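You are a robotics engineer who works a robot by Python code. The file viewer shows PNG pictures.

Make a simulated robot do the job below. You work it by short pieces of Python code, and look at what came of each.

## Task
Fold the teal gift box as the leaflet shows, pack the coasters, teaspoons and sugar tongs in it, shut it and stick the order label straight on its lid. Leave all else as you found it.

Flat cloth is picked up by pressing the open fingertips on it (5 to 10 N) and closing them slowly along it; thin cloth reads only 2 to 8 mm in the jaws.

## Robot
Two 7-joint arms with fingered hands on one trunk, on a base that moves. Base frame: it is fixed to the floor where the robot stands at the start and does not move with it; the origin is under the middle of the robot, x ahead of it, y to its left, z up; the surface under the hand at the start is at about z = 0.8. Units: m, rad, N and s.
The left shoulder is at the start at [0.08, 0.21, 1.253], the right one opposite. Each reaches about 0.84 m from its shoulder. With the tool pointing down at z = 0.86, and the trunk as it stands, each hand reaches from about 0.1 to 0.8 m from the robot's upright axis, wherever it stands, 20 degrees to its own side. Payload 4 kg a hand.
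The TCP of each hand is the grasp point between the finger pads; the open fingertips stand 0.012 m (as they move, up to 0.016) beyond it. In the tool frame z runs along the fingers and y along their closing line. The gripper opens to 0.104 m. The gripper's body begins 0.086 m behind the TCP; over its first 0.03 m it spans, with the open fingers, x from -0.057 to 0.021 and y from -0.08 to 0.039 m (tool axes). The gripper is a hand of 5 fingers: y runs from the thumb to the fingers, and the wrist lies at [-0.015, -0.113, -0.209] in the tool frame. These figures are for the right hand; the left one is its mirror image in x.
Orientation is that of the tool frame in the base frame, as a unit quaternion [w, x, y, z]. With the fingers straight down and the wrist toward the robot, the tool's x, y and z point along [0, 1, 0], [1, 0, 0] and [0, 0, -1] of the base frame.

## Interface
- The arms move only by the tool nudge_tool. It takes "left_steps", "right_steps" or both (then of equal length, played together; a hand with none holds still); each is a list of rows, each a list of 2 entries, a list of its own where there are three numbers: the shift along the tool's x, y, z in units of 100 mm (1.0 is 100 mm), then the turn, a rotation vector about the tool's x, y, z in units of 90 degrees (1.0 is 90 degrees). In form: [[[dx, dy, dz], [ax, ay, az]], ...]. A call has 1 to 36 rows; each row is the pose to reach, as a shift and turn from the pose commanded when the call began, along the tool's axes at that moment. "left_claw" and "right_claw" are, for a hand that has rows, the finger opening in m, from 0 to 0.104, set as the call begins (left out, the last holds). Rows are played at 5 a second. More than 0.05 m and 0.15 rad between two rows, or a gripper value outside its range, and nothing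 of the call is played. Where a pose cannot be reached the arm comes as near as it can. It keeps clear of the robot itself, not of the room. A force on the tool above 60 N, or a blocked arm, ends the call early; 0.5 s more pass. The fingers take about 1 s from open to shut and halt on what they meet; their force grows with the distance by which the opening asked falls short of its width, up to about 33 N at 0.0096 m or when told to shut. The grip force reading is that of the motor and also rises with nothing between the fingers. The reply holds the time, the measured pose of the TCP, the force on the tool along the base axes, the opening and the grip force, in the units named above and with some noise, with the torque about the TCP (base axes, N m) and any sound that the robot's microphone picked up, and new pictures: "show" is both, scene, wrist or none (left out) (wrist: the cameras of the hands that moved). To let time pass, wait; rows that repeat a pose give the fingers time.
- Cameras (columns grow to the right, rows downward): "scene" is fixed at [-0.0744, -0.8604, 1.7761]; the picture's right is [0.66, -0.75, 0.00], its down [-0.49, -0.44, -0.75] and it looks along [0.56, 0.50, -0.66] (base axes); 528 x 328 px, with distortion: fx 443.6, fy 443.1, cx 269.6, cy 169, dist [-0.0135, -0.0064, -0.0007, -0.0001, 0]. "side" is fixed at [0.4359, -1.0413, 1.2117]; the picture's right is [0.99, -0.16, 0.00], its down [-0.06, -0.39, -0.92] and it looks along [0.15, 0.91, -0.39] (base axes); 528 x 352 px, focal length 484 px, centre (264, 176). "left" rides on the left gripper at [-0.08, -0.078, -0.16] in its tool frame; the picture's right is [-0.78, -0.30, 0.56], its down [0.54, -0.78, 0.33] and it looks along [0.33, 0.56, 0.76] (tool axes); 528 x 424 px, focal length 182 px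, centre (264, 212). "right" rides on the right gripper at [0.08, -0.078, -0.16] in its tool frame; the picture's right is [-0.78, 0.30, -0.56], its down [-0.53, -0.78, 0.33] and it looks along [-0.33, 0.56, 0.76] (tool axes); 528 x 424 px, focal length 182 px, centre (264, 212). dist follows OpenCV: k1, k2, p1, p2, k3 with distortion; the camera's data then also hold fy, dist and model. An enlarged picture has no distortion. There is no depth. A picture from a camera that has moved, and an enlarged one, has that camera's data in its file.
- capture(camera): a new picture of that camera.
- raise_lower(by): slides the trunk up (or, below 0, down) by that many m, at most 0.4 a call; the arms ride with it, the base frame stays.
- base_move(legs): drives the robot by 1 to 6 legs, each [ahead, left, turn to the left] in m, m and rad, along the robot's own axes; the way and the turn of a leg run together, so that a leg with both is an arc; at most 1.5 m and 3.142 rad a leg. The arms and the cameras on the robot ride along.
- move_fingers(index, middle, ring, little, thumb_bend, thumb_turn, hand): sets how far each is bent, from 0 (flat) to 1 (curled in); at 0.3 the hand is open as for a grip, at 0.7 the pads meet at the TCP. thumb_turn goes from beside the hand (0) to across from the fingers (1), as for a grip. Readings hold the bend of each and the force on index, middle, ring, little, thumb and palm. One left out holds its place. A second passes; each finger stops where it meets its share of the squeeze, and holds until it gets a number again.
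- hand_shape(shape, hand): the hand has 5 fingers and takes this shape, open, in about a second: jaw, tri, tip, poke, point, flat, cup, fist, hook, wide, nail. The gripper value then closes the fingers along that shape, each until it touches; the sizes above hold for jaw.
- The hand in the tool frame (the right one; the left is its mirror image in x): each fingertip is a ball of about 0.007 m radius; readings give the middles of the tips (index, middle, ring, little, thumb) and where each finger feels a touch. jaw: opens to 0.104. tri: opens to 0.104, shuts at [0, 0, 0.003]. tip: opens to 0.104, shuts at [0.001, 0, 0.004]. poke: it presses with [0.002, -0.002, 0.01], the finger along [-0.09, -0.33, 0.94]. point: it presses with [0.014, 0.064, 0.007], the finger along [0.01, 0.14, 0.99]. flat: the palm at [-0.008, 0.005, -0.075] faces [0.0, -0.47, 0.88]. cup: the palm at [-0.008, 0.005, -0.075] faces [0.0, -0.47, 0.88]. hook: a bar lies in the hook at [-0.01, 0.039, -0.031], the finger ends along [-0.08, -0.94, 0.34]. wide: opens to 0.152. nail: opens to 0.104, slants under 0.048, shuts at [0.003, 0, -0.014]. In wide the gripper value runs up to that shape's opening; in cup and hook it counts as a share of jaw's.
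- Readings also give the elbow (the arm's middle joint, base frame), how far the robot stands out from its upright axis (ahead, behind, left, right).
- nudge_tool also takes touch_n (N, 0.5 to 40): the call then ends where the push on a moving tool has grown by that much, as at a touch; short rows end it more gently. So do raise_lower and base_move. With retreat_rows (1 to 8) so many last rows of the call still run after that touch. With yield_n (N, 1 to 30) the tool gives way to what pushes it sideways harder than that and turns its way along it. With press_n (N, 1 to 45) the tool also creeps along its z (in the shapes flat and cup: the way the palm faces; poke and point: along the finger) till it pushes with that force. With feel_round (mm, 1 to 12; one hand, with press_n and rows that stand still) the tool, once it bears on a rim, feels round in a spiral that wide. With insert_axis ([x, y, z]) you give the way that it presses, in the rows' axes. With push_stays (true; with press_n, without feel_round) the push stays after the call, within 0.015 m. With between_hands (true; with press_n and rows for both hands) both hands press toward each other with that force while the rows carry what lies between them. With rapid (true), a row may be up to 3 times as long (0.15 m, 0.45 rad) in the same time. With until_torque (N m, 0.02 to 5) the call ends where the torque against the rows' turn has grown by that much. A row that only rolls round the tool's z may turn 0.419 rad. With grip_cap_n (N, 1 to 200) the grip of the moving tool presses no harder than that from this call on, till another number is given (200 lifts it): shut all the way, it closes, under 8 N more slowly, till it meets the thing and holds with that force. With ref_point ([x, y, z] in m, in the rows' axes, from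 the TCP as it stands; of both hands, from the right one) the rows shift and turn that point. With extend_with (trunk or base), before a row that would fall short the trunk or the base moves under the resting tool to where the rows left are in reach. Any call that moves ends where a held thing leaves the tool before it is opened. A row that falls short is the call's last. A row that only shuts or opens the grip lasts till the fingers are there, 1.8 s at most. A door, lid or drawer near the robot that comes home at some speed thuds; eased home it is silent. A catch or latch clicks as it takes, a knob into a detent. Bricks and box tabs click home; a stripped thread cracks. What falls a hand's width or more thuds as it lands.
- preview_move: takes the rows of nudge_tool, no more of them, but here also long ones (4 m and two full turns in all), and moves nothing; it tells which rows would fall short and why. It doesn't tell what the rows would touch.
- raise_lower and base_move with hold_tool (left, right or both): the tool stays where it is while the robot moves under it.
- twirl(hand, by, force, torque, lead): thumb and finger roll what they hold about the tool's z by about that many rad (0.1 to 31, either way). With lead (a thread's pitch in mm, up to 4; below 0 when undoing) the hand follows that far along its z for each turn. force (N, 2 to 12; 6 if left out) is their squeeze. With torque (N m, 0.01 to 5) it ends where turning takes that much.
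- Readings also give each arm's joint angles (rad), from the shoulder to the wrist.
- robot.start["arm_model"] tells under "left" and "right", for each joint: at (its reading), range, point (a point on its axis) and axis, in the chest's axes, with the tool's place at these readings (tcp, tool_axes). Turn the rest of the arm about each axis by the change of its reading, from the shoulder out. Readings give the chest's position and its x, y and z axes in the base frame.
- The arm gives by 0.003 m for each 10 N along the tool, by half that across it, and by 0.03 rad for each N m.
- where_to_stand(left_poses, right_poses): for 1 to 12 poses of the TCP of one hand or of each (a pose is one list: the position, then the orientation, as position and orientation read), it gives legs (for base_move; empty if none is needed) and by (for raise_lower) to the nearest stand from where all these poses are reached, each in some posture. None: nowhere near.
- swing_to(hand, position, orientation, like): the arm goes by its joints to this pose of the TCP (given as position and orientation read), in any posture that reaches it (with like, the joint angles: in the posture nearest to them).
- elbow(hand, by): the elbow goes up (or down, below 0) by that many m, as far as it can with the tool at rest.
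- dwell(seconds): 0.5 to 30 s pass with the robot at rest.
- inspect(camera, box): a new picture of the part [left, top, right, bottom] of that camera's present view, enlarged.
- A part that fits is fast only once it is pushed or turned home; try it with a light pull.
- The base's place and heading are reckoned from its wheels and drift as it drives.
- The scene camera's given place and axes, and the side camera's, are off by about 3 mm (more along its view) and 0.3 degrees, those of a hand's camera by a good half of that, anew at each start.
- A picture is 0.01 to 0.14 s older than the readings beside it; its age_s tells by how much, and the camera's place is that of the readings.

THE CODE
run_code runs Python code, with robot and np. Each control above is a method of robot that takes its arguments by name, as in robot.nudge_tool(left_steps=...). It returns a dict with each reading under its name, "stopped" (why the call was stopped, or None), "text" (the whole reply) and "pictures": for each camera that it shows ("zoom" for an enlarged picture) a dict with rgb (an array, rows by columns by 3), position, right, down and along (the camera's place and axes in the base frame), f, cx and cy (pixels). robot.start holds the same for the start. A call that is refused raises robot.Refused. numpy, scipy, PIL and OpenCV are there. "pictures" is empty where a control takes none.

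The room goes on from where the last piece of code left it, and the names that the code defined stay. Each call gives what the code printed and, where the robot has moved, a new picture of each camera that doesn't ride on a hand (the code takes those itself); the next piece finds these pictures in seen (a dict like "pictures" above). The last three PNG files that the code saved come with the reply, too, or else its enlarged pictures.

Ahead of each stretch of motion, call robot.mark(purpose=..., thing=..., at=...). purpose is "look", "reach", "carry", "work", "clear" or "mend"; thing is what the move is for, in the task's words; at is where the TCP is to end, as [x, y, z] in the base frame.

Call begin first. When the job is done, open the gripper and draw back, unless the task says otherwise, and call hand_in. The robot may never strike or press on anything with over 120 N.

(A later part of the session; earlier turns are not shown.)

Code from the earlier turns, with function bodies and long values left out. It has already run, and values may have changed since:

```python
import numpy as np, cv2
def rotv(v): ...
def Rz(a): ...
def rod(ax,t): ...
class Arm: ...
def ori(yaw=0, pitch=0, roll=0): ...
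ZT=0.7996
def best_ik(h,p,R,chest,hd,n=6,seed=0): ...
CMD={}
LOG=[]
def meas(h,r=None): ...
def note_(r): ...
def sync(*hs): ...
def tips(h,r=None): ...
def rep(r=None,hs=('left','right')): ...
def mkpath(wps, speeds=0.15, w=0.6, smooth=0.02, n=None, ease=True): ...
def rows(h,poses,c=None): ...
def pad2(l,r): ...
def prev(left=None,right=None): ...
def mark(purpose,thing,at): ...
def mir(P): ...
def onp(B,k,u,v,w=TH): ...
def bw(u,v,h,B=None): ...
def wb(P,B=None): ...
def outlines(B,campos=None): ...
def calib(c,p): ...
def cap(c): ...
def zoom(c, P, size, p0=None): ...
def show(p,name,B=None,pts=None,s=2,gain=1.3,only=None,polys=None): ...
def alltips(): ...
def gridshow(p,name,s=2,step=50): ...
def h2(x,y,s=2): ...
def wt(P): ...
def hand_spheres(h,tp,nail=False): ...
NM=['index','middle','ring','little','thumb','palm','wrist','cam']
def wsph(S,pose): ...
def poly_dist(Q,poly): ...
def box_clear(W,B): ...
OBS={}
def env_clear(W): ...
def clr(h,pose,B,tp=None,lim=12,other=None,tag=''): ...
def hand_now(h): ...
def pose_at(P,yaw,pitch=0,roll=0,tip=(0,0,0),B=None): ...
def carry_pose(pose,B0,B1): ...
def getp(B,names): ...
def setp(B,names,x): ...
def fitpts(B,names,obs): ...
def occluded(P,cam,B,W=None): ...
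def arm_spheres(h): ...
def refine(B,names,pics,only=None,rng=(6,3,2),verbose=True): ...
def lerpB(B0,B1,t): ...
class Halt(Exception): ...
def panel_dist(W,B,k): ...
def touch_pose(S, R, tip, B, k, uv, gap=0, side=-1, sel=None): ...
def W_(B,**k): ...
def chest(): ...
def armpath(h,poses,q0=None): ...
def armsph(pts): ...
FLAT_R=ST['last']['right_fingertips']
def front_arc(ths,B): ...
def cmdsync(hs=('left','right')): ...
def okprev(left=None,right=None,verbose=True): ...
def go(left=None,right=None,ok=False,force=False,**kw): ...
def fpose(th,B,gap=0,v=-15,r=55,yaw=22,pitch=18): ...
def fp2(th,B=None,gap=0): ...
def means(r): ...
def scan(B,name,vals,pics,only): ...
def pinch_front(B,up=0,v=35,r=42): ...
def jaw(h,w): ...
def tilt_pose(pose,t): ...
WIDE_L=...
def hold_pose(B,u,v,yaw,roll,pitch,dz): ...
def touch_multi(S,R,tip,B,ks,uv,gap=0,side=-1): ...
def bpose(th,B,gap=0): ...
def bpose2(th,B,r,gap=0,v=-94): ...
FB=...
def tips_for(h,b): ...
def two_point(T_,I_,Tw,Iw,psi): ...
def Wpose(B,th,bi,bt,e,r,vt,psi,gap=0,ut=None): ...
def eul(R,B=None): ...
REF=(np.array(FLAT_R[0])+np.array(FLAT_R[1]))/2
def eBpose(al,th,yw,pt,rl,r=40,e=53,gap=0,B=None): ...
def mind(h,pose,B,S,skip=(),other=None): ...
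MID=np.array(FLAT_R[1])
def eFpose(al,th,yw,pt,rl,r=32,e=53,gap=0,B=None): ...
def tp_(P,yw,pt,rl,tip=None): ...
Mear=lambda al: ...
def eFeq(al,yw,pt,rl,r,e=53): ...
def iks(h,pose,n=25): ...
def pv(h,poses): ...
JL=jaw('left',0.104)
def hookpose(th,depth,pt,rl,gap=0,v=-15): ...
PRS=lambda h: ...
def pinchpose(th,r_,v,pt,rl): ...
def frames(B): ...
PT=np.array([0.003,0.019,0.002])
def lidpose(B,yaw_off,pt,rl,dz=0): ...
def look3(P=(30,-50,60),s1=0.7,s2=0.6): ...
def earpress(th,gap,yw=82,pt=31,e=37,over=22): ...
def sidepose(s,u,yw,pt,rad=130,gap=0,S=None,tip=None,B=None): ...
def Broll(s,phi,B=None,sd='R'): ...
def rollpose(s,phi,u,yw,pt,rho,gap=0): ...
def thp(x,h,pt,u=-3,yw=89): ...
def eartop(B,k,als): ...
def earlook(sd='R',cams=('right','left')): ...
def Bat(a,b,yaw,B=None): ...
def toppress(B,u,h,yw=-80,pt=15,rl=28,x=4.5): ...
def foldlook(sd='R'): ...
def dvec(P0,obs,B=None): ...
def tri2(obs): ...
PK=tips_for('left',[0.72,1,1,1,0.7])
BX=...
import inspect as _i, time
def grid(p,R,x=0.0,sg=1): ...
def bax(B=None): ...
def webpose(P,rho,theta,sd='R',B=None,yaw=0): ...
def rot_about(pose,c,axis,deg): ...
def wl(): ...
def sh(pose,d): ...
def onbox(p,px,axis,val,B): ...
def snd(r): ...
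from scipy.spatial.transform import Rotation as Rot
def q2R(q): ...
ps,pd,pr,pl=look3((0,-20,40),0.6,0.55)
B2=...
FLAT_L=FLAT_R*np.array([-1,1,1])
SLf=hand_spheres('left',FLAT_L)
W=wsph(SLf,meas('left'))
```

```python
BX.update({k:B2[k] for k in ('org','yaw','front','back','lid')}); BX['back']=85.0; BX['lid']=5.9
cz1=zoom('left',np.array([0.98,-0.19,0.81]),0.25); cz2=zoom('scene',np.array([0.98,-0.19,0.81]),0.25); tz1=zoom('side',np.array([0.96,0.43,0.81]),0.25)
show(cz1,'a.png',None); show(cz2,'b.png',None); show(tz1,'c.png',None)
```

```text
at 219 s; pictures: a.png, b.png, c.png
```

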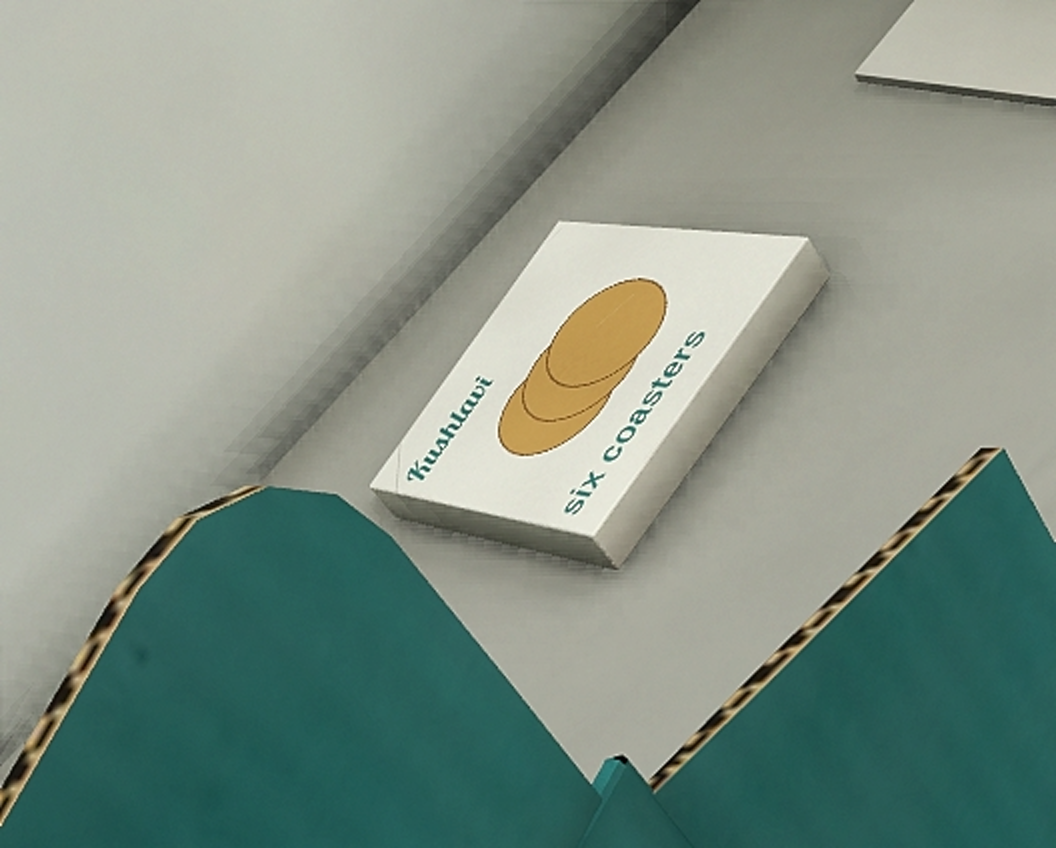

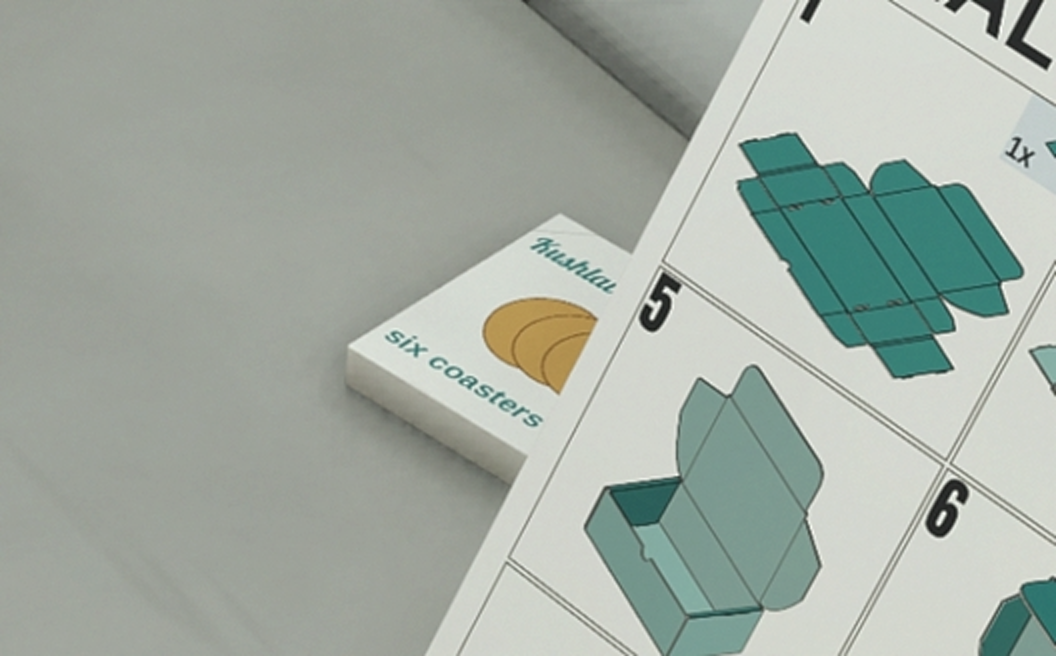

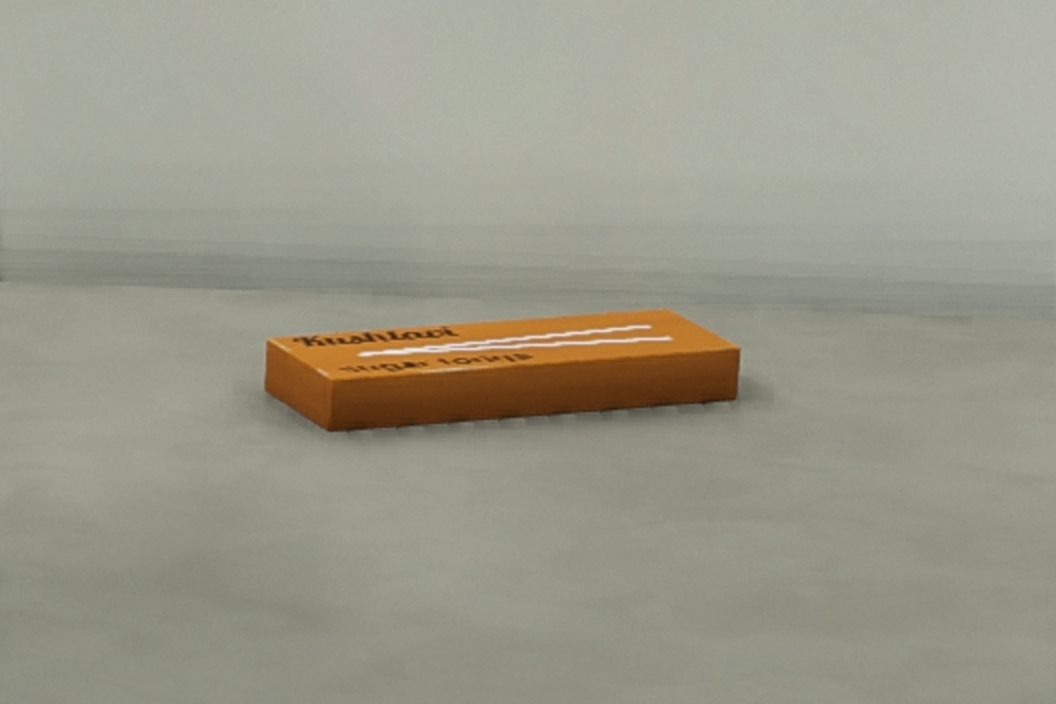

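```python
from scipy.optimize import least_squares
def pxl(p,P):
    d=np.atleast_2d(P)-p['position']; z=d@p['along']
    return np.stack([(p['cx']+p['f']*(d@p['right'])/z+0.5)*2-0.5,(p['cy']+p['f']*(d@p['down'])/z+0.5)*2-0.5],1)
def cub(x,s):
    cx,cy,yw,L,Wd,Hh=x; c,sn=np.cos(yw),np.sin(yw); a,b,t=s
    return np.array([cx+c*a*L/2-sn*b*Wd/2, cy+sn*a*L/2+c*b*Wd/2, ZT+t*Hh])
def fitcub(obs,x0):
    f=lambda x: np.concatenate([(pxl(p,cub(x,s))[0]-np.array(px))*w for p,s,px,w in obs])
    o=least_squares(f,x0,x_scale=[.001,.001,.01,.001,.001,.001]); print(np.round(o.x[:2],4),round(np.degrees(o.x[2]),1),np.round(o.x[3:]*1000,1),'res',np.round(o.fun,1)); return o.x
obsC=[(cz1,(-1,1,1),(591,537),1),(cz1,(1,1,1),(371,488),1),(cz1,(1,-1,1),(559,221),1),(cz1,(-1,-1,1),(807,237),1),(cz1,(-1,1,0),(618,570),1),(cz1,(-1,-1,0),(831,272),1),(cz1,(1,1,0),(399,519),1)]
CO=fitcub(obsC,[0.98,-0.19,-0.2,0.09,0.09,0.018])
obsC2=obsC+[(cz2,(-1,1,1),(347,347),1),(cz2,(1,1,1),(560,213),1),(cz2,(-1,1,0),(346,385),1)]
CO=fitcub(obsC2,CO); print(wt(np.r_[CO[:2],ZT]))
obsT=[(tz1,(-1,-1,1),(331,378),1),(tz1,(-1,1,1),(267,339),1),(tz1,(1,1,1),(667,309),1),(tz1,(1,-1,1),(739,348),1),(tz1,(-1,-1,0),(330,431),1),(tz1,(1,-1,0),(737,399),1),(tz1,(-1,1,0),(266,389),1)]
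TO=fitcub(obsT,[0.96,0.43,0.1,0.125,0.045,0.018]); print(wt(np.r_[TO[:2],ZT]))
```

```text
[ 0.9758 -0.2077] -5.1 [92.8 95.1 14.4] res [ 1.3 -1.2 -0.1  0.4  2.   0.1  0.5 -1.6 -0.3 -0.2 -1.3  2.3 -2.3  0.3]
[ 0.9755 -0.2074] -5.2 [93.3 95.1 14.9] res [ 0.8 -0.9 -1.5 -0.1  1.2 -0.6  0.9 -1.8  0.1  1.3 -0.2  3.6 -2.8  0.9  2.5 -0.3 -1.   2.9  0.4  1.2]
[0.99120247 0.110286   0.7996    ]
[0.9535 0.4332] 6.2 [119.3  44.4  14.2] res [ 1.   0.8  0.8 -0.5  0.1  0.   1.1 -0.1 -1.  -0.3 -1.2 -0.1 -0.8  0.2]
[0.76864483 0.71140609 0.7996    ]
at 219 s; pictures: none, as the robot has not moved
```

```python
OBS['tongs']=([0.70,0.66,0.8],[0.84,0.76,0.816]); OBS['coasters']=([0.93,0.05,0.8],[1.05,0.17,0.816])
def mir(pose,B):
    U,V,H=bax(B); M=np.eye(3)-2*np.outer(V,V); o=bw(0,0,0,B)
    return (o+M@(pose[0]-o), M@pose[1]@np.diag([-1,1,1]))
def Bs(a,b,yaw):
    return W_(Bat(a,b,yaw),front=86.4,back=85,lid=5,tuck=-2,eFL=-5,eBL=0,sideL=0,stripL=0,innerL=0,dustL=0)
def eBL_(al,yw,pt,rl,r,B,e=53,gap=0): return mir(eBpose(al,B['back'],yw,pt,rl,r=r,e=e,gap=gap,B=B),B)
def eFL_(al,yw,pt,rl,r,B,e=53,gap=0): return mir(eFpose(al,B['front'],yw,pt,rl,r=r,e=e,gap=gap,B=B),B)
def sdL_(s,u,yw,pt,rad,B,gap=0): return mir(sidepose(s,u,yw,pt,rad=rad,gap=gap,B=W_(B,stripR=0,innerR=0)),B)
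def near(S,pose,B,lim=10,skip=()):
    W=wsph(S,pose); d=dict(box_clear(W,B)); d.update(env_clear(W))
    return ' '.join('%s:%.0f(%s)'%(k,v[0],v[1]) for k,v in sorted(d.items(),key=lambda kv:kv[1][0]) if v[0]<lim and k not in skip)
Bt=Bs(0.56,0.17,5)
def ip(x,xs,ys): return float(np.interp(x,xs,ys))
print('back')
for al in (0,20,40,60,80,100,120,140,155,165):
    ps_=eBL_(al,ip(al,[0,90,165],[96,93,90]),ip(al,[0,60,165],[18,16,8]),ip(al,[0,60,165],[0,0,-17]),ip(al,[0,90,165],[40,36,35]),Bt)
    W=wsph(SLf,ps_); T=wb(ps_[0]+FLAT_L@ps_[1].T,Bt)
    print(al,np.round(T[1]),near(SLf,ps_,W_(Bt,eBL=al),14))
print('front')
for al in (-5,20,40,60,80,100,120,140,155,165):
    ps_=eFL_(al,ip(al,[0,165],[60,88]),ip(al,[0,165],[10,-3]),ip(al,[0,165],[27,16]),ip(al,[0,90,165],[34,30,30]),Bt)
    T=wb(ps_[0]+FLAT_L@ps_[1].T,Bt)
    print(al,np.round(T[1]),near(SLf,ps_,W_(Bt,eBL=85,eFL=al),14))
print('side')
for s in (0,15,30,45,60,75,90):
    ps_=sdL_(s,ip(s,[0,30,90],[-55,-45,0]),ip(s,[0,90],[43,90]),ip(s,[0,90],[30,28]),ip(s,[0,90],[130,135]),Bt)
    T=wb(ps_[0]+FLAT_L@ps_[1].T,Bt)
    print(s,np.round(T[1]),near(SLf,ps_,W_(Bt,eBL=88,eFL=88,sideL=s),14))
```

```text
back
0 [112. 166.  40.] eBL:0(index)
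20 [ 90. 168.  41.] eBL:0(index)
40 [ 68. 161.  42.] eBL:0(index)
60 [ 52. 147.  43.] eBL:0(middle)
80 [ 43. 135.  43.] eBL:0(middle)
100 [ 38. 121.  43.] eBL:0(middle)
120 [ 37. 106.  43.] eBL:0(ring) dustL:11(little) back:12(little)
140 [37. 92. 44.] eBL:0(ring) back:2(little) dustL:6(little) lid:11(little)
155 [36. 83. 44.] eBL:0(little) back:3(little) lid:6(little) dustL:6(little)
165 [36. 75. 44.] eBL:0(little) back:4(little) lid:5(little) dustL:6(little)
front
Traceback (most recent call last):
  File "code173", line 22, in <module>
    ps_=eFL_(al,ip(al,[0,165],[60,88]),ip(al,[0,165],[10,-3]),ip(al,[0,165],[27,16]),ip(al,[0,90,165],[34,30,30]),Bt)
  File "code173", line 8, in eFL_
    def eFL_(al,yw,pt,rl,r,B,e=53,gap=0): return mir(eFpose(al,B['front'],yw,pt,rl,r=r,e=e,gap=gap,B=B),B)
                                                 ~~~^^^^^^^^^^^^^^^^^^^^^^^^^^^^^^^^^^^^^^^^^^^^^^^^^^^^^^
  File "code173", line 4, in mir
    return (o+M@(pose[0]-o), M@pose[1]@np.diag([-1,1,1]))
                 ~~~~~~~^~
ValueError: setting an array element with a sequence. The requested array has an inhomogeneous shape after 2 dimensions. The detected shape was (2, 3) + inhomogeneous part.
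at 219 s; pictures: none, as the robot has not moved
```

```python
print(eFpose(30,86,60,10,27,B=Bt)[1], type(sidepose(30,-40,60,30,B=Bt)[0]))
def un(x): return x[0] if isinstance(x[0],tuple) else x
def eFL_(al,yw,pt,rl,r,B,e=53,gap=0): return mir(un(eFpose(al,B['front'],yw,pt,rl,r=r,e=e,gap=gap,B=B)),B)
def sdL_(s,u,yw,pt,rad,B,gap=0): return mir(un(sidepose(s,u,yw,pt,rad=rad,gap=gap,B=W_(B,stripR=0,innerR=0))),B)
print('front')
for al in (-5,20,40,60,80,100,120,140,155,165):
    ps_=eFL_(al,ip(al,[0,165],[60,88]),ip(al,[0,165],[10,-3]),ip(al,[0,165],[27,16]),ip(al,[0,90,165],[34,30,30]),Bt)
    T=wb(ps_[0]+FLAT_L@ps_[1].T,Bt)
    print(al,np.round(T[1]),near(SLf,ps_,W_(Bt,eBL=85,eFL=al),14))
print('side')
for s in (0,15,30,45,60,75,90):
    ps_=sdL_(s,ip(s,[0,30,90],[-55,-45,0]),ip(s,[0,90],[43,90]),ip(s,[0,90],[30,28]),ip(s,[0,90],[130,135]),Bt)
    T=wb(ps_[0]+FLAT_L@ps_[1].T,Bt)
    print(s,np.round(T[1]),near(SLf,ps_,W_(Bt,eBL=88,eFL=88,sideL=s),14))
```

```text
ring <class 'tuple'>
front
-5 [-111.  171.   33.] eFL:0(ring)
20 [-80. 176.  34.] eFL:0(ring)
40 [-56. 168.  35.] eFL:0(ring)
60 [-40. 154.  35.] eFL:0(middle)
80 [-31. 137.  35.] eFL:0(middle)
100 [-28. 119.  35.] eFL:0(middle) eBL:9(ring)
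120 [-30. 103.  34.] eFL:0(index) eBL:6(little)
140 [-33.  91.  34.] eBL:-7(little) eFL:0(index) front:9(thumb)
155 [-39.  81.  34.] eBL:-8(little) eFL:0(index) front:0(thumb)
165 [-38.  77.  34.] eBL:-3(little) front:-2(thumb) eFL:0(thumb)
side
0 [-55. 253. -15.] innerL:0(middle)
15 [-50. 252.  25.] innerL:0(middle)
30 [-45. 241.  60.] innerL:0(middle)
45 [-34. 223.  89.] innerL:0(middle)
60 [-23. 197. 113.] innerL:0(middle)
75 [-11. 166. 129.] innerL:0(middle)
90 [ -0. 131. 136.] innerL:0(middle)
at 219 s; pictures: none, as the robot has not moved
```

```python
def mc(S,pose,B,skip):
    W=wsph(S,pose); d=dict(box_clear(W,B)); d.update(env_clear(W)); return min(v[0] for k,v in d.items() if k not in skip)
rng=np.random.default_rng(0); res=[]
t0=time.time()
while time.time()-t0<25:
    x=(rng.uniform(70,105),rng.uniform(-25,10),rng.uniform(5,40),rng.uniform(30,55),rng.uniform(45,60))
    o=eFpose(163,86.4,x[0],x[1],x[2],r=x[3],e=x[4],B=Bt)
    if o[1] not in('index','middle'): continue
    c=mc(SLf,mir(o[0],Bt),W_(Bt,eBL=85,eFL=163),('eFL',))
    res.append((c,x,o[1]))
res.sort(key=lambda t:-t[0]); print(len(res))
for c,x,n in res[:10]: print(round(c,1),np.round(x),n)
res=[]; t0=time.time()
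while time.time()-t0<20:
    x=(rng.uniform(75,100),rng.uniform(-15,20),rng.uniform(-35,0),rng.uniform(30,55),rng.uniform(40,58))
    p_=eBL_(163,x[0],x[1],x[2],x[3],Bt,e=x[4])
    c=mc(SLf,p_,W_(Bt,eBL=163),('eBL',)); res.append((c,x,near(SLf,p_,W_(Bt,eBL=163),1)))
res.sort(key=lambda t:-t[0]); print(len(res))
for c,x,n in res[:10]: print(round(c,1),np.round(x),n)
```

```text
2194
14.4 [ 75. -23.  12.  49.  59.] index
14.3 [ 83. -25.  21.  37.  60.] index
13.9 [ 86. -24.  25.  43.  59.] index
13.8 [ 87. -25.  22.  47.  59.] index
13.7 [ 74. -12.   7.  50.  60.] index
13.6 [ 73. -18.   8.  49.  57.] index
13.6 [ 82. -22.  20.  50.  58.] index
13.5 [ 80. -24.   9.  41.  58.] index
13.5 [ 90. -20.  25.  38.  60.] index
13.4 [ 84. -24.  14.  54.  59.] index
1082
9.5 [ 99. -12. -16.  31.  57.] eBL:0(little)
9.3 [ 97. -11. -12.  31.  58.] eBL:0(little)
7.5 [ 99.   0. -19.  31.  56.] eBL:0(little)
7.3 [95. -5. -9. 34. 57.] eBL:0(little)
7.1 [ 97.  -5. -17.  34.  55.] eBL:0(little)
6.9 [ 97.  -5. -16.  31.  53.] eBL:0(little)
6.9 [ 91. -12.  -6.  38.  56.] eBL:0(little)
6.7 [ 94.  -2. -11.  37.  57.] eBL:0(little)
6.6 [100.   5. -13.  32.  55.] eBL:0(little)
6.5 [ 87. -13.  -6.  37.  58.] eBL:0(little)
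at 219 s; pictures: none, as the robot has not moved
```

```python
def rollpose(fx,fh,w,th,B,u=-10,rho=0,yaw=0):
    # finger (index/middle) tip centre at (x inward, h), opening w, pitch th
    U,V,H=bax(B); y=-V; z=-H; R0=np.stack([np.cross(y,z),y,z],1)
    R=rotv(H*np.radians(yaw))@rotv(-U*np.radians(th))@rotv(-V*np.radians(rho))@R0
    return bw(u,123-fx,fh,B)-R@np.array([0.002,w/2+0.007,0.004]),R
def keys(B):
    return dict(eB0=eBL_(0,96,18,0,40,B),eB163=eBL_(163,92,4,-17,36,B),eF0=eFL_(-5,60,10,27,34,B),eF163=eFL_(163,78,-10,10,45,B,e=57),s0=sdL_(0,-55,43,30,130,B),s90=sdL_(90,0,90,28,135,B),r90=rollpose(42,84,0.046,33,B),web=webpose((-40,120,70),45,10,'L',B))
print({k:np.round(eul(v[1],Bt)) for k,v in keys(Bt).items()})
print(robot.start['arm_model']['left'] if 0 else '')
for a,b,yw in [(0.56,0.17,5),(0.575,0.17,15),(0.55,0.17,-5),(0.56,0.24,5)]:
    B=Bs(a,b,yw); print('----',a,b,yw)
    for k,p_ in keys(B).items():
        s=iks('left',p_,n=12)
        s=sorted(s,key=lambda t:-t[0])[:2]
        print(k,np.round(p_[0],3),[(round(m,2),np.round(q,1).tolist(),np.round(wt(pts[3]),2).tolist(),round(wt(pts[5])[1],2)) for m,q,pts in s])
```

```text
{'eB0': array([-96.,  18.,   0.]), 'eB163': array([-92.,   4.,  17.]), 'eF0': array([-60.,  10., -27.]), 'eF163': array([-78., -10., -10.]), 's0': array([-43.,  30.,  -0.]), 's90': array([-90.,  28.,   0.]), 'r90': array([-90.,  33.,  -0.]), 'web': array([-90.,  10.,  45.])}

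---- 0.56 0.17 5
eB0 [0.673 0.255 0.789] [(np.float64(0.44), [0.9, 1.0, -1.7, 0.5, -0.8, 1.4, 1.0], [0.28, 0.52, 1.1], np.float64(0.62)), (np.float64(0.43), [0.8, 0.8, -0.8, 0.5, 1.5, -1.6, -2.0], [0.28, 0.48, 1.05], np.float64(0.62))]
eB163 [0.602 0.168 0.816] [(np.float64(0.48), [0.6, 0.1, -0.2, 1.6, -2.4, 1.5, 1.4], [0.17, 0.31, 0.95], np.float64(0.45)), (np.float64(0.42), [1.4, 0.8, -1.8, 1.6, 1.4, -0.9, -1.4], [0.14, 0.51, 1.05], np.float64(0.45))]
eF0 [0.386 0.219 0.803] [(np.float64(0.49), [-0.7, -0.7, 1.0, 1.7, -1.6, 1.4, 1.9], [-0.02, 0.37, 1.02], np.float64(0.5)), (np.float64(0.44), [-0.7, -0.7, 0.9, 1.7, 1.5, -1.4, -1.2], [-0.02, 0.39, 1.03], np.float64(0.5))]
eF163 [0.495 0.154 0.85 ] [(np.float64(0.42), [-0.7, 1.4, 2.1, 1.8, 2.2, 1.6, 0.8], [0.4, 0.12, 1.2], np.float64(0.39)), (np.float64(0.22), [1.4, 0.2, -1.3, 1.8, 0.7, -1.8, -0.9], [0.14, 0.35, 0.96], np.float64(0.39))]
s0 [0.437 0.274 0.715] [(np.float64(0.59), [-0.2, -0.6, 0.8, 1.3, 1.9, -1.1, -2.1], [-0.01, 0.28, 1.01], np.float64(0.48)), (np.float64(0.39), [0.9, -0.2, 0.4, 1.3, 1.2, -1.6, -2.1], [0.13, 0.21, 0.97], np.float64(0.48))]
s90 [0.555 0.199 0.87 ] [(np.float64(0.44), [1.4, 1.2, -2.1, 1.4, -0.5, 1.0, 1.1], [0.15, 0.58, 1.16], np.float64(0.55)), (np.float64(0.27), [1.4, 0.4, -1.0, 1.4, -1.7, 1.7, 1.5], [0.14, 0.39, 0.97], np.float64(0.55))]
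r90 [0.564 0.092 0.871] [(np.float64(0.4), [1.1, 0.2, -0.8, 1.5, 1.4, -1.6, -1.6], [0.16, 0.34, 0.96], np.float64(0.46)), (np.float64(0.36), [1.2, 1.2, -2.2, 1.5, -0.2, 0.7, 1.0], [0.21, 0.57, 1.15], np.float64(0.46))]
web [0.604 0.1   0.826] [(np.float64(0.84), [-0.2, -0.3, 0.3, 1.7, 1.0, -0.8, -2.1], [0.07, 0.29, 0.97], np.float64(0.36)), (np.float64(0.78), [-0.3, -0.3, 0.4, 1.7, -2.1, 0.8, 1.1], [0.07, 0.3, 0.97], np.float64(0.36))]
---- 0.575 0.17 15
eB0 [0.639 0.261 0.789] [(np.float64(0.67), [1.2, 1.0, -1.8, 0.9, -0.9, 1.2, 1.2], [0.2, 0.54, 1.09], np.float64(0.61)), (np.float64(0.33), [0.2, 1.2, 2.2, 0.9, 2.1, 1.7, 0.5], [0.43, 0.38, 1.15], np.float64(0.61))]
eB163 [0.585 0.163 0.816] [(np.float64(0.45), [1.4, 1.0, -2.1, 1.7, 1.3, -0.5, -1.0], [0.15, 0.56, 1.11], np.float64(0.42)), (np.float64(0.4), [-1.1, 0.4, 1.8, 1.7, 0.4, -1.6, -2.0], [0.22, 0.19, 0.98], np.float64(0.42))]
eF0 [0.363 0.176 0.803] [(np.float64(0.34), [-0.5, -0.8, 0.6, 1.8, -1.6, 1.1, 2.0], [-0.06, 0.35, 1.06], np.float64(0.44))]
eF163 [0.482 0.131 0.85 ] [(np.float64(0.35), [-1.5, -0.5, 1.3, 1.9, 0.9, -1.5, -0.5], [0.11, 0.43, 0.99], np.float64(0.37)), (np.float64(0.3), [-0.7, 1.4, 2.3, 1.9, 2.3, 1.4, 0.8], [0.4, 0.11, 1.23], np.float64(0.37))]
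s0 [0.403 0.24  0.715] [(np.float64(0.62), [0.7, -0.5, 0.4, 1.4, -1.6, 1.3, 1.0], [0.06, 0.16, 1.0], np.float64(0.4)), (np.float64(0.61), [0.7, -0.5, 0.4, 1.4, 1.5, -1.3, -2.2], [0.06, 0.16, 1.0], np.float64(0.4))]
s90 [0.533 0.186 0.87 ] [(np.float64(0.47), [-1.2, -0.7, 1.3, 1.6, -1.3, 1.2, 1.6], [0.06, 0.46, 1.02], np.float64(0.52)), (np.float64(0.27), [1.6, 1.2, -2.2, 1.6, -0.5, 0.8, 1.2], [0.1, 0.57, 1.16], np.float64(0.52))]
r90 [0.56  0.082 0.871] [(np.float64(0.49), [-1.4, -0.4, 1.4, 1.6, 1.6, -1.2, -1.5], [0.11, 0.39, 0.97], np.float64(0.44)), (np.float64(0.47), [1.4, 0.0, -1.0, 1.6, 1.2, -1.5, -1.5], [0.15, 0.28, 0.95], np.float64(0.44))]
web [0.598 0.096 0.826] [(np.float64(0.37), [-1.5, -0.7, 0.8, 1.8, -0.4, -0.3, 0.1], [0.1, 0.49, 1.03], np.float64(0.32)), (np.float64(0.19), [-1.6, 0.7, 2.4, 1.8, 0.7, -1.1, -2.6], [0.18, 0.08, 1.04], np.float64(0.32))]
---- 0.55 0.17 -5
eB0 [0.709 0.239 0.789] []
eB163 [0.624 0.165 0.816] [(np.float64(0.41), [-0.3, 1.3, 2.2, 1.4, 2.3, 1.6, 0.1], [0.44, 0.22, 1.18], np.float64(0.47)), (np.float64(0.35), [1.1, 1.3, -2.2, 1.4, -0.7, 0.5, 1.2], [0.25, 0.57, 1.19], np.float64(0.47))]
eF0 [0.42  0.253 0.803] [(np.float64(0.22), [0.2, 1.2, 2.3, 1.5, 1.8, 1.7, 0.4], [0.44, 0.37, 1.16], np.float64(0.55)), (np.float64(0.21), [0.1, 1.2, 2.3, 1.5, -1.3, -1.8, -2.7], [0.43, 0.35, 1.14], np.float64(0.55))]
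eF163 [0.517 0.17  0.85 ] [(np.float64(0.42), [-0.6, 1.4, 2.1, 1.7, 2.0, 1.5, 0.6], [0.43, 0.15, 1.22], np.float64(0.41)), (np.float64(0.38), [-0.6, 1.3, 2.0, 1.7, -1.0, -1.6, -2.4], [0.41, 0.14, 1.18], np.float64(0.41))]
s0 [0.48  0.299 0.715] [(np.float64(0.67), [-0.7, -0.5, 1.2, 1.1, 1.8, -1.2, -2.1], [0.03, 0.35, 0.99], np.float64(0.55)), (np.float64(0.28), [1.1, 0.0, 0.2, 1.1, 1.0, -1.7, -2.2], [0.16, 0.27, 0.95], np.float64(0.55))]
s90 [0.584 0.204 0.87 ] [(np.float64(0.58), [1.3, 1.1, -1.8, 1.1, -0.8, 1.3, 1.2], [0.18, 0.56, 1.11], np.float64(0.57)), (np.float64(0.46), [1.3, 0.8, -1.4, 1.2, 1.9, -1.6, -1.8], [0.17, 0.5, 1.04], np.float64(0.57))]
r90 [0.573 0.097 0.871] [(np.float64(0.68), [1.2, 1.0, -1.8, 1.3, -0.8, 1.1, 1.3], [0.2, 0.54, 1.08], np.float64(0.48)), (np.float64(0.6), [1.2, 0.6, -1.4, 1.3, 1.8, -1.4, -1.6], [0.18, 0.46, 1.01], np.float64(0.48))]
web [0.615 0.098 0.826] [(np.float64(0.84), [-0.4, -0.1, 0.5, 1.6, -2.0, 1.0, 0.9], [0.1, 0.29, 0.96], np.float64(0.39)), (np.float64(0.81), [-0.7, -0.2, 0.8, 1.6, 1.2, -1.0, -2.2], [0.1, 0.32, 0.96], np.float64(0.39))]
---- 0.56 0.24 5
eB0 [0.695 0.321 0.789] []
eB163 [0.624 0.234 0.816] [(np.float64(0.5), [1.4, 0.4, -1.1, 1.4, -2.0, 1.4, 1.4], [0.15, 0.41, 0.98], np.float64(0.52)), (np.float64(0.4), [1.5, 0.6, -1.4, 1.4, 1.3, -1.3, -1.7], [0.14, 0.45, 1.0], np.float64(0.52))]
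eF0 [0.408 0.285 0.803] [(np.float64(0.43), [-0.9, -0.7, 1.2, 1.5, 1.6, -1.5, -1.3], [0.0, 0.42, 1.03], np.float64(0.57)), (np.float64(0.42), [-0.9, -0.6, 1.3, 1.5, -1.6, 1.6, 1.8], [0.01, 0.4, 1.02], np.float64(0.57))]
eF163 [0.517 0.22  0.85 ] [(np.float64(0.5), [1.4, 1.3, -2.0, 1.7, -1.5, 0.9, 2.4], [0.16, 0.58, 1.17], np.float64(0.46)), (np.float64(0.41), [-0.4, 1.4, 2.2, 1.7, 2.0, 1.5, 0.6], [0.45, 0.2, 1.22], np.float64(0.46))]
s0 [0.459 0.341 0.715] [(np.float64(0.7), [-0.4, -0.4, 1.2, 1.1, 1.8, -1.3, -2.1], [0.03, 0.31, 0.99], np.float64(0.55)), (np.float64(0.6), [-0.5, -0.6, 1.1, 1.1, -1.2, 1.2, 1.0], [0.0, 0.34, 1.0], np.float64(0.55))]
s90 [0.577 0.266 0.87 ] [(np.float64(0.47), [1.4, 1.2, -2.1, 1.2, -0.4, 1.2, 1.1], [0.15, 0.58, 1.16], np.float64(0.62)), (np.float64(0.26), [1.4, 0.6, -1.0, 1.2, 1.6, -1.7, -1.7], [0.15, 0.45, 1.0], np.float64(0.62))]
r90 [0.586 0.158 0.871] [(np.float64(0.34), [1.2, 0.4, -0.9, 1.3, -1.6, 1.7, 1.5], [0.17, 0.39, 0.97], np.float64(0.53)), (np.float64(0.15), [-1.7, -0.8, 1.5, 1.3, -1.1, 1.3, 1.4], [0.14, 0.5, 1.04], np.float64(0.53))]
web [0.626 0.166 0.826] [(np.float64(0.77), [0.6, -0.1, -0.2, 1.6, -2.1, 1.1, 0.8], [0.12, 0.25, 0.96], np.float64(0.43)), (np.float64(0.69), [0.9, -0.1, -0.4, 1.6, 1.0, -1.2, -2.3], [0.13, 0.24, 0.96], np.float64(0.43))]
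at 219 s; pictures: none, as the robot has not moved
```

```python
Bt=Bs(0.57,0.17,7.5)
def backpath(B,almax=163,als=None):
    als=als if als is not None else list(np.arange(0,almax-5,12))+[almax]
    return [eBL_(al,ip(al,[0,90,165],[91,92,92]),ip(al,[0,60,165],[18,16,4]),ip(al,[0,60,165],[0,0,-17]),ip(al,[0,90,165],[42,37,36]),B,e=54) for al in als]
def frontpath(B,almax=163,als=None):
    als=als if als is not None else list(np.arange(-5,almax-5,12))+[almax]
    return [eFL_(al,ip(al,[0,165],[60,78]),ip(al,[0,165],[10,-10]),ip(al,[0,60,165],[27,24,10]),ip(al,[0,90,165],[36,36,45]),B,e=ip(al,[0,165],[53,57])) for al in als]
def sidepath(B,ss=(0,10,20,30,40,50,60,70,80,90)):
    return [sdL_(s,ip(s,[0,30,90],[-50,-42,-5]),ip(s,[0,90],[45,90]),ip(s,[0,90],[30,28]),ip(s,[0,90],[130,138]),B) for s in ss]
def shb(pose,d,B): U,V,H=bax(B); return (pose[0]+(U*d[0]+V*d[1]+H*d[2])/1000,pose[1])
bp=backpath(Bt); fp=frontpath(Bt); sp_=sidepath(Bt)
for al,p_ in zip(list(np.arange(-5,158,12))+[163],fp): print(al,near(SLf,p_,W_(Bt,eBL=85,eFL=al),12))
hov=shb(bp[0],(5,45,40),Bt)
L0=CMD['left']
wps=[L0,shb(L0,(0,40,35),BX),hov,bp[0],bp[6],bp[-1],shb(bp[5],(-20,70,0),Bt),shb(fp[0],(-10,30,0),Bt),fp[0],fp[6],fp[-1],shb(fp[4],(-20,60,0),Bt),shb(sp_[0],(-60,30,0),Bt),sp_[0],sp_[4],sp_[-1],rollpose(42,84,0.046,33,Bt),webpose((-40,120,70),45,10,'L',Bt)]
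print(pv('left',wps))
dense=mkpath(wps,0.25,w=1.0,smooth=0.0001,ease=False); ap=armpath('left',dense)
for (q,e,pts),p_ in list(zip(ap,dense))[::4]: print(np.round(p_[0],2),np.round(q,2),round(e,3),np.round(wt(pts[3]),2))
```

```text
-5 eFL:0(ring)
7 eFL:0(ring)
19 eFL:0(ring)
31 eFL:0(ring)
43 eFL:0(ring)
55 eFL:0(middle)
67 eFL:0(middle)
79 eFL:0(middle)
91 eFL:0(middle)
103 eFL:0(index) eBL:9(ring)
115 eFL:0(index) eBL:8(ring)
127 eFL:0(index) eBL:6(little)
139 eBL:-4(little) eFL:0(index) front:11(thumb)
151 eBL:-2(little) eFL:0(index)
163 eFL:0(index) eBL:9(little)
['left hand would fall short: row 13, 14, 15, 16 (row 13: joint 6, 7 at its end (1 is at the shoulder); short by 0.036 m and 0.244 rad; another posture of the arm reaches t']
[0.65 0.15 1.09] [-0.64  1.02  1.07  2.   -0.34 -1.9  -1.07] 0.0 [0.37 0.16 1.09]
[0.66 0.25 0.92] [-0.07  0.79  1.2   1.39  0.15 -1.99 -1.8 ] 0.03 [0.37 0.29 1.04]
[0.63 0.24 0.79] [ 0.1   0.65  1.07  0.96  0.18 -1.91 -2.17] 0.0 [0.33 0.32 1.01]
[0.59 0.25 0.8 ] [-0.1   0.48  1.16  1.3   0.3  -1.97 -2.19] 0.0 [0.29 0.28 0.99]
[0.43 0.25 0.8 ] [-0.04 -0.01  1.03  1.53  0.81 -1.99 -1.62] 0.032 [0.15 0.27 0.96]
[0.48 0.2  0.83] [-0.23  0.03  0.86  1.68  0.7  -1.94 -1.21] 0.0 [0.16 0.28 0.96]
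[0.44 0.25 0.82] [-0.16 -0.02  0.99  1.69  0.72 -1.99 -1.37] 0.027 [0.14 0.28 0.96]
[0.38 0.29 0.73] [ 0.21 -0.47  0.83  1.36  1.47 -1.48 -2.05] 0.0 [0.03 0.23 0.99]
[0.48 0.27 0.81] [-0.01 -0.15  1.04  1.51  1.23 -1.8  -1.82] 0.0 [0.11 0.27 0.96]
[0.56 0.12 0.87] [-0.16  0.19  0.76  1.47  1.06 -1.85 -1.64] 0.0 [0.2  0.28 0.96]
[0.6  0.09 0.84] [-0.44 -0.19  0.56  1.72  1.06 -0.95 -1.87] 0.0 [0.09 0.3  0.96]
at 219 s; pictures: scene, side
```

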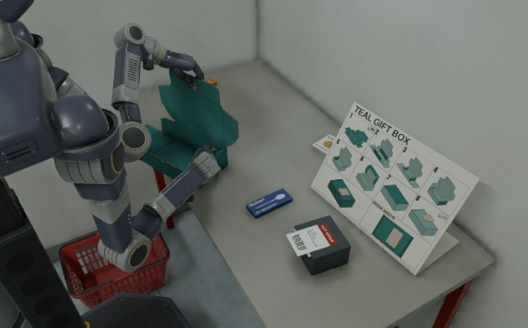

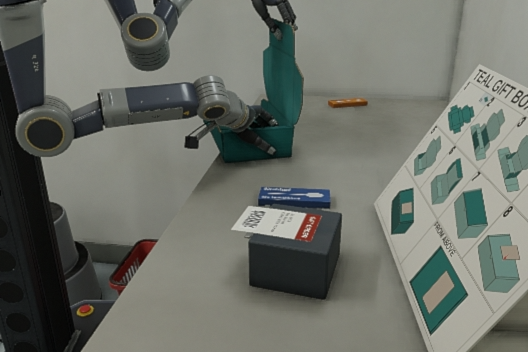

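```python
am=robot.start['arm_model']['left']
print(am.keys() if isinstance(am,dict) else type(am))
js=am['joints'] if isinstance(am,dict) and 'joints' in am else None
if js: RG=np.array([j['range'] for j in js]); print(RG)
dense2=mkpath(wps[2:],0.25,w=1.0,smooth=0.0001,ease=False)
cands=iks('left',hov,n=60)
seen_=[]
for m,q,pts in sorted(cands,key=lambda t:-t[0]):
    if any(np.abs(q-s).max()<0.3 for s in seen_): continue
    seen_.append(q)
    ap=armpath('left',dense2,q0=q); Q=np.array([a[0] for a in ap]); E=max(a[1] for a in ap)
    mg=np.minimum(Q-RG[:,0],RG[:,1]-Q).min(0); el=np.array([wt(a[2][3]) for a in ap])
    print(np.round(q,2),'err',round(E,3),'marg',np.round(mg,2),'elb b max',el[:,1].max().round(2),'zmin',el[:,2].min().round(2),'end',np.round(Q[-1],1))
```

```text
dict_keys(['at', 'range', 'point', 'axis', 'slides', 'tcp', 'tool_axes'])
Traceback (most recent call last):
  File "code178", line 12, in <module>
    mg=np.minimum(Q-RG[:,0],RG[:,1]-Q).min(0); el=np.array([wt(a[2][3]) for a in ap])
                    ^^
NameError: name 'RG' is not defined
at 219 s; pictures: none, as the robot has not moved
```

```python
RG=np.array(am['range']); print(RG.tolist(), np.array(robot.start['arm_model']['right']['range']).tolist())
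seen_=[]
for m,q,pts in sorted(cands,key=lambda t:-t[0]):
    if any(np.abs(q-s).max()<0.3 for s in seen_): continue
    seen_.append(q)
    ap=armpath('left',dense2,q0=q); Q=np.array([a[0] for a in ap]); E=max(a[1] for a in ap)
    mg=np.minimum(Q-RG[-7:,0],RG[-7:,1]-Q).min(0); el=np.array([wt(a[2][3]) for a in ap])
    print(np.round(q,2),'err',round(E,3),'marg',np.round(mg,2),'elb b max',el[:,1].max().round(2),'zmin',el[:,2].min().round(2),'end',np.round(Q[-1],1))
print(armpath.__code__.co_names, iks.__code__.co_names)
```

```text
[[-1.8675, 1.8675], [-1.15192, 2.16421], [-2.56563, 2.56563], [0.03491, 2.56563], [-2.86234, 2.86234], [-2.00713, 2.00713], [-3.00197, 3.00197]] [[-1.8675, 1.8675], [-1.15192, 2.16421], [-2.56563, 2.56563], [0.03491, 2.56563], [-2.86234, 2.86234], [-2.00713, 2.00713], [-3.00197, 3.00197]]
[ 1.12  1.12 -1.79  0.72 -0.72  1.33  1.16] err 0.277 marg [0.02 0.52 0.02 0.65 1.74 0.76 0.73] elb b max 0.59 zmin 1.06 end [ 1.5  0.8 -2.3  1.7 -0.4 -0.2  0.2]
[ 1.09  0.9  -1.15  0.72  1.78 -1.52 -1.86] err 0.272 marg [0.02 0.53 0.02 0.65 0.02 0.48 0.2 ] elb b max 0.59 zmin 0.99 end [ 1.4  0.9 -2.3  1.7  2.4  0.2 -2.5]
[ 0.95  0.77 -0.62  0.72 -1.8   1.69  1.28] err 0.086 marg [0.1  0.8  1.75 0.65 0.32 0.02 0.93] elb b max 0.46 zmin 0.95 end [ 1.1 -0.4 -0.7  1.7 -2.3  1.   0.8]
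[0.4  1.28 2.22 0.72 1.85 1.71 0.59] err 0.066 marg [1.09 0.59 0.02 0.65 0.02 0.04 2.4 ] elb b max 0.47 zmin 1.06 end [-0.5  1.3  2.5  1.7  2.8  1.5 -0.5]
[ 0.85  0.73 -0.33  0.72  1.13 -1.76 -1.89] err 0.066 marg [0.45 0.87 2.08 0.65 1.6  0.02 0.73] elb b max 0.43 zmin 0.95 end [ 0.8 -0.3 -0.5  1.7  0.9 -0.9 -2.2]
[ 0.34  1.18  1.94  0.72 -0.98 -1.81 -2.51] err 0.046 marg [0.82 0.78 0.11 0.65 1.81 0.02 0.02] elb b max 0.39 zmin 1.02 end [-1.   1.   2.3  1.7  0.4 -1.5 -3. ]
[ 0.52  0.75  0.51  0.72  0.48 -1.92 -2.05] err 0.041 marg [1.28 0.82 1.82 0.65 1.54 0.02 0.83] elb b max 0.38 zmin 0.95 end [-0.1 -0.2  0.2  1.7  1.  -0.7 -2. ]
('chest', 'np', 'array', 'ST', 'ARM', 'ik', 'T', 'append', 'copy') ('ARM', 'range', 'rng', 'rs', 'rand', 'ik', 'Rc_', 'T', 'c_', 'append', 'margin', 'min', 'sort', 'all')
at 219 s; pictures: none, as the robot has not moved
```

```python
q0=np.array([0.85,0.73,-0.33,0.72,1.13,-1.76,-1.89])
ap=armpath('left',dense2,q0=q0)
for (q,e,pts),p_ in list(zip(ap,dense2)): print(np.round(wb(p_[0]+p_[1]@FLAT_L[1],Bt)),np.round(eul(p_[1],Bt)),np.round(q,2),round(e,3))
```

```text
[115. 175.  49.] [-91.  18.   0.] [ 0.78  0.68 -0.34  0.68  1.13 -1.65 -1.91] 0.0
[ 76. 153.  43.] [-92.  16.   1.] [ 0.83  0.49 -0.37  0.98  1.07 -1.67 -1.82] 0.0
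[ 43. 127.  44.] [-92.  12.   5.] [ 0.86  0.31 -0.4   1.27  0.98 -1.65 -1.76] 0.0
[35. 85. 45.] [-92.   6.  14.] [ 0.82  0.16 -0.46  1.53  0.83 -1.51 -1.72] 0.0
[ 33. 114.  45.] [-92.   8.  12.] [ 0.87  0.19 -0.42  1.48  0.87 -1.59 -1.77] 0.0
[ 32. 166.  45.] [-92.  12.   6.] [ 0.95  0.3  -0.37  1.29  0.95 -1.74 -1.85] 0.0
[ 31. 218.  44.] [-92.  16.  -0.] [ 1.    0.44 -0.33  1.05  0.99 -1.85 -1.92] 0.0
[ -4. 211.  45.] [-84.  16.  -7.] [ 1.08  0.28 -0.32  1.24  0.94 -1.92 -1.78] 0.0
[-37. 207.  44.] [-77.  15. -13.] [ 1.16  0.14 -0.29  1.4   0.88 -1.99 -1.69] 0.0
[-72. 203.  41.] [-69.  13. -19.] [ 1.24 -0.   -0.24  1.53  0.8  -1.99 -1.63] 0.036
[-109.  201.   37.] [-62.  11. -25.] [ 1.2  -0.14 -0.08  1.65  0.73 -1.99 -1.59] 0.066
[-109.  170.   35.] [-60.  10. -27.] [ 1.1  -0.22 -0.07  1.71  0.76 -1.99 -1.49] 0.025
[-66. 157.  38.] [-64.   5. -25.] [ 1.02 -0.09 -0.21  1.69  0.76 -1.97 -1.32] 0.0
[-35. 137.  42.] [-69.   0. -21.] [ 0.92  0.02 -0.33  1.68  0.73 -1.91 -1.18] 0.0
[-37.  97.  47.] [-75.  -6. -14.] [ 0.8   0.04 -0.45  1.79  0.63 -1.86 -1.08] 0.0
[-43.  94.  48.] [-76.  -8. -12.] [ 0.78  0.03 -0.47  1.83  0.58 -1.86 -1.08] 0.0
[-54. 143.  45.] [-72.  -2. -17.] [ 0.93 -0.02 -0.34  1.79  0.65 -1.95 -1.25] 0.0
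[-64. 194.  42.] [-68.   2. -22.] [ 1.06 -0.01 -0.2   1.69  0.7  -1.99 -1.39] 0.035
[-73. 231.  33.] [-62.   7. -22.] [ 1.15 -0.02 -0.08  1.6   0.72 -1.99 -1.54] 0.046
[-80. 245.  19.] [-56.  13. -15.] [ 1.25 -0.12  0.01  1.58  0.76 -1.98 -1.76] 0.0
[-89. 260.   5.] [-52.  19.  -9.] [ 1.33 -0.19  0.12  1.51  0.83 -1.92 -1.97] 0.0
[-103.  275.   -9.] [-47.  26.  -3.] [ 1.41 -0.2   0.23  1.35  0.9  -1.89 -2.21] 0.0
[-87. 271. -17.] [-45.  30.   0.] [ 1.42 -0.22  0.21  1.27  0.98 -1.81 -2.27] 0.0
[-48. 251.  -8.] [-47.  30.   0.] [ 1.38 -0.23  0.06  1.32  1.04 -1.7  -2.16] 0.0
[-41. 240.  38.] [-56.  30.   0.] [ 1.32 -0.16 -0.    1.44  1.04 -1.82 -2.02] 0.0
[-35. 227.  83.] [-66.  29.   0.] [ 1.26 -0.06 -0.08  1.51  1.06 -1.93 -1.88] 0.0
[-22. 187. 105.] [-76.  29.   0.] [ 1.16  0.02 -0.2   1.52  1.1  -1.92 -1.77] 0.0
[-10. 147. 129.] [-86.  28.   0.] [ 1.03  0.15 -0.31  1.48  1.17 -1.9  -1.67] 0.0
[ -4. 104. 141.] [-90.  29.   0.] [ 0.93  0.19 -0.38  1.46  1.23 -1.83 -1.6 ] 0.0
[ -2.  57. 143.] [-90.  32.   0.] [ 0.84  0.16 -0.42  1.47  1.26 -1.7  -1.57] 0.0
[ -0.  28. 138.] [-91.  31.   5.] [ 0.8   0.11 -0.45  1.51  1.23 -1.57 -1.6 ] 0.0
[  3.  23. 122.] [-92.  26.  15.] [ 0.8   0.02 -0.46  1.61  1.12 -1.46 -1.72] 0.0
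[  8.  19. 105.] [-92.  20.  25.] [ 0.8  -0.08 -0.46  1.68  1.02 -1.32 -1.85] 0.0
[15. 15. 86.] [-92.  15.  35.] [ 0.79 -0.18 -0.47  1.72  0.94 -1.14 -2.01] 0.0
[24. 12. 66.] [-90.  10.  45.] [ 0.78 -0.28 -0.48  1.72  0.92 -0.92 -2.21] 0.0
at 219 s; pictures: none, as the robot has not moved
```

```python
MIDL=MID*np.array([-1,1,1])
def flatL(P,yw,pt,rl,B): 
    R=ori(B['yaw']+yw,pt,rl); return mir((bw(P[0],-P[1],P[2],B)-R@MID,R),B)
qa=np.array([1.08,0.28,-0.32,1.24,0.94,-1.92,-1.78]); pa=flatL((-4,211,45),84,16,7,Bt)
for yw,pt,rl in [(60,10,27),(60,10,10),(60,10,0),(60,20,0),(60,0,0),(50,10,0),(70,10,0),(70,10,-10),(60,20,10),(50,20,10),(45,25,10)]:
    p_=flatL((-109,195,40),yw,pt,rl,Bt)
    ap=armpath('left',mkpath([pa,p_],0.1,n=8,ease=False),q0=qa)
    print(yw,pt,rl,np.round(ap[-1][0],2),round(ap[-1][1],3))
```

```text
60 10 27 [ 1.09 -0.16  0.01  1.68  0.76 -1.99 -1.52] 0.058
60 10 10 [ 1.32 -0.34 -0.09  1.86  0.7  -1.96 -1.79] 0.0
60 10 0 [ 1.34 -0.45 -0.04  1.94  0.72 -1.85 -1.97] 0.0
60 20 0 [ 1.38 -0.4   0.01  1.76  0.85 -1.9  -2.08] 0.0
60 0 0 [ 1.27 -0.49 -0.11  2.09  0.56 -1.8  -1.82] 0.0
50 10 0 [ 1.37 -0.6   0.02  2.01  0.76 -1.73 -1.96] 0.0
70 10 0 [ 1.31 -0.31 -0.11  1.86  0.7  -1.94 -1.98] 0.0
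70 10 -10 [ 1.33 -0.42 -0.05  1.91  0.74 -1.84 -2.16] 0.0
60 20 10 [ 1.35 -0.3  -0.04  1.69  0.81 -1.99 -1.92] 0.001
50 20 10 [ 1.4  -0.44  0.03  1.77  0.85 -1.91 -1.92] 0.0
45 25 10 [ 1.43 -0.48  0.08  1.7   0.93 -1.88 -1.99] 0.0
at 219 s; pictures: none, as the robot has not moved
```

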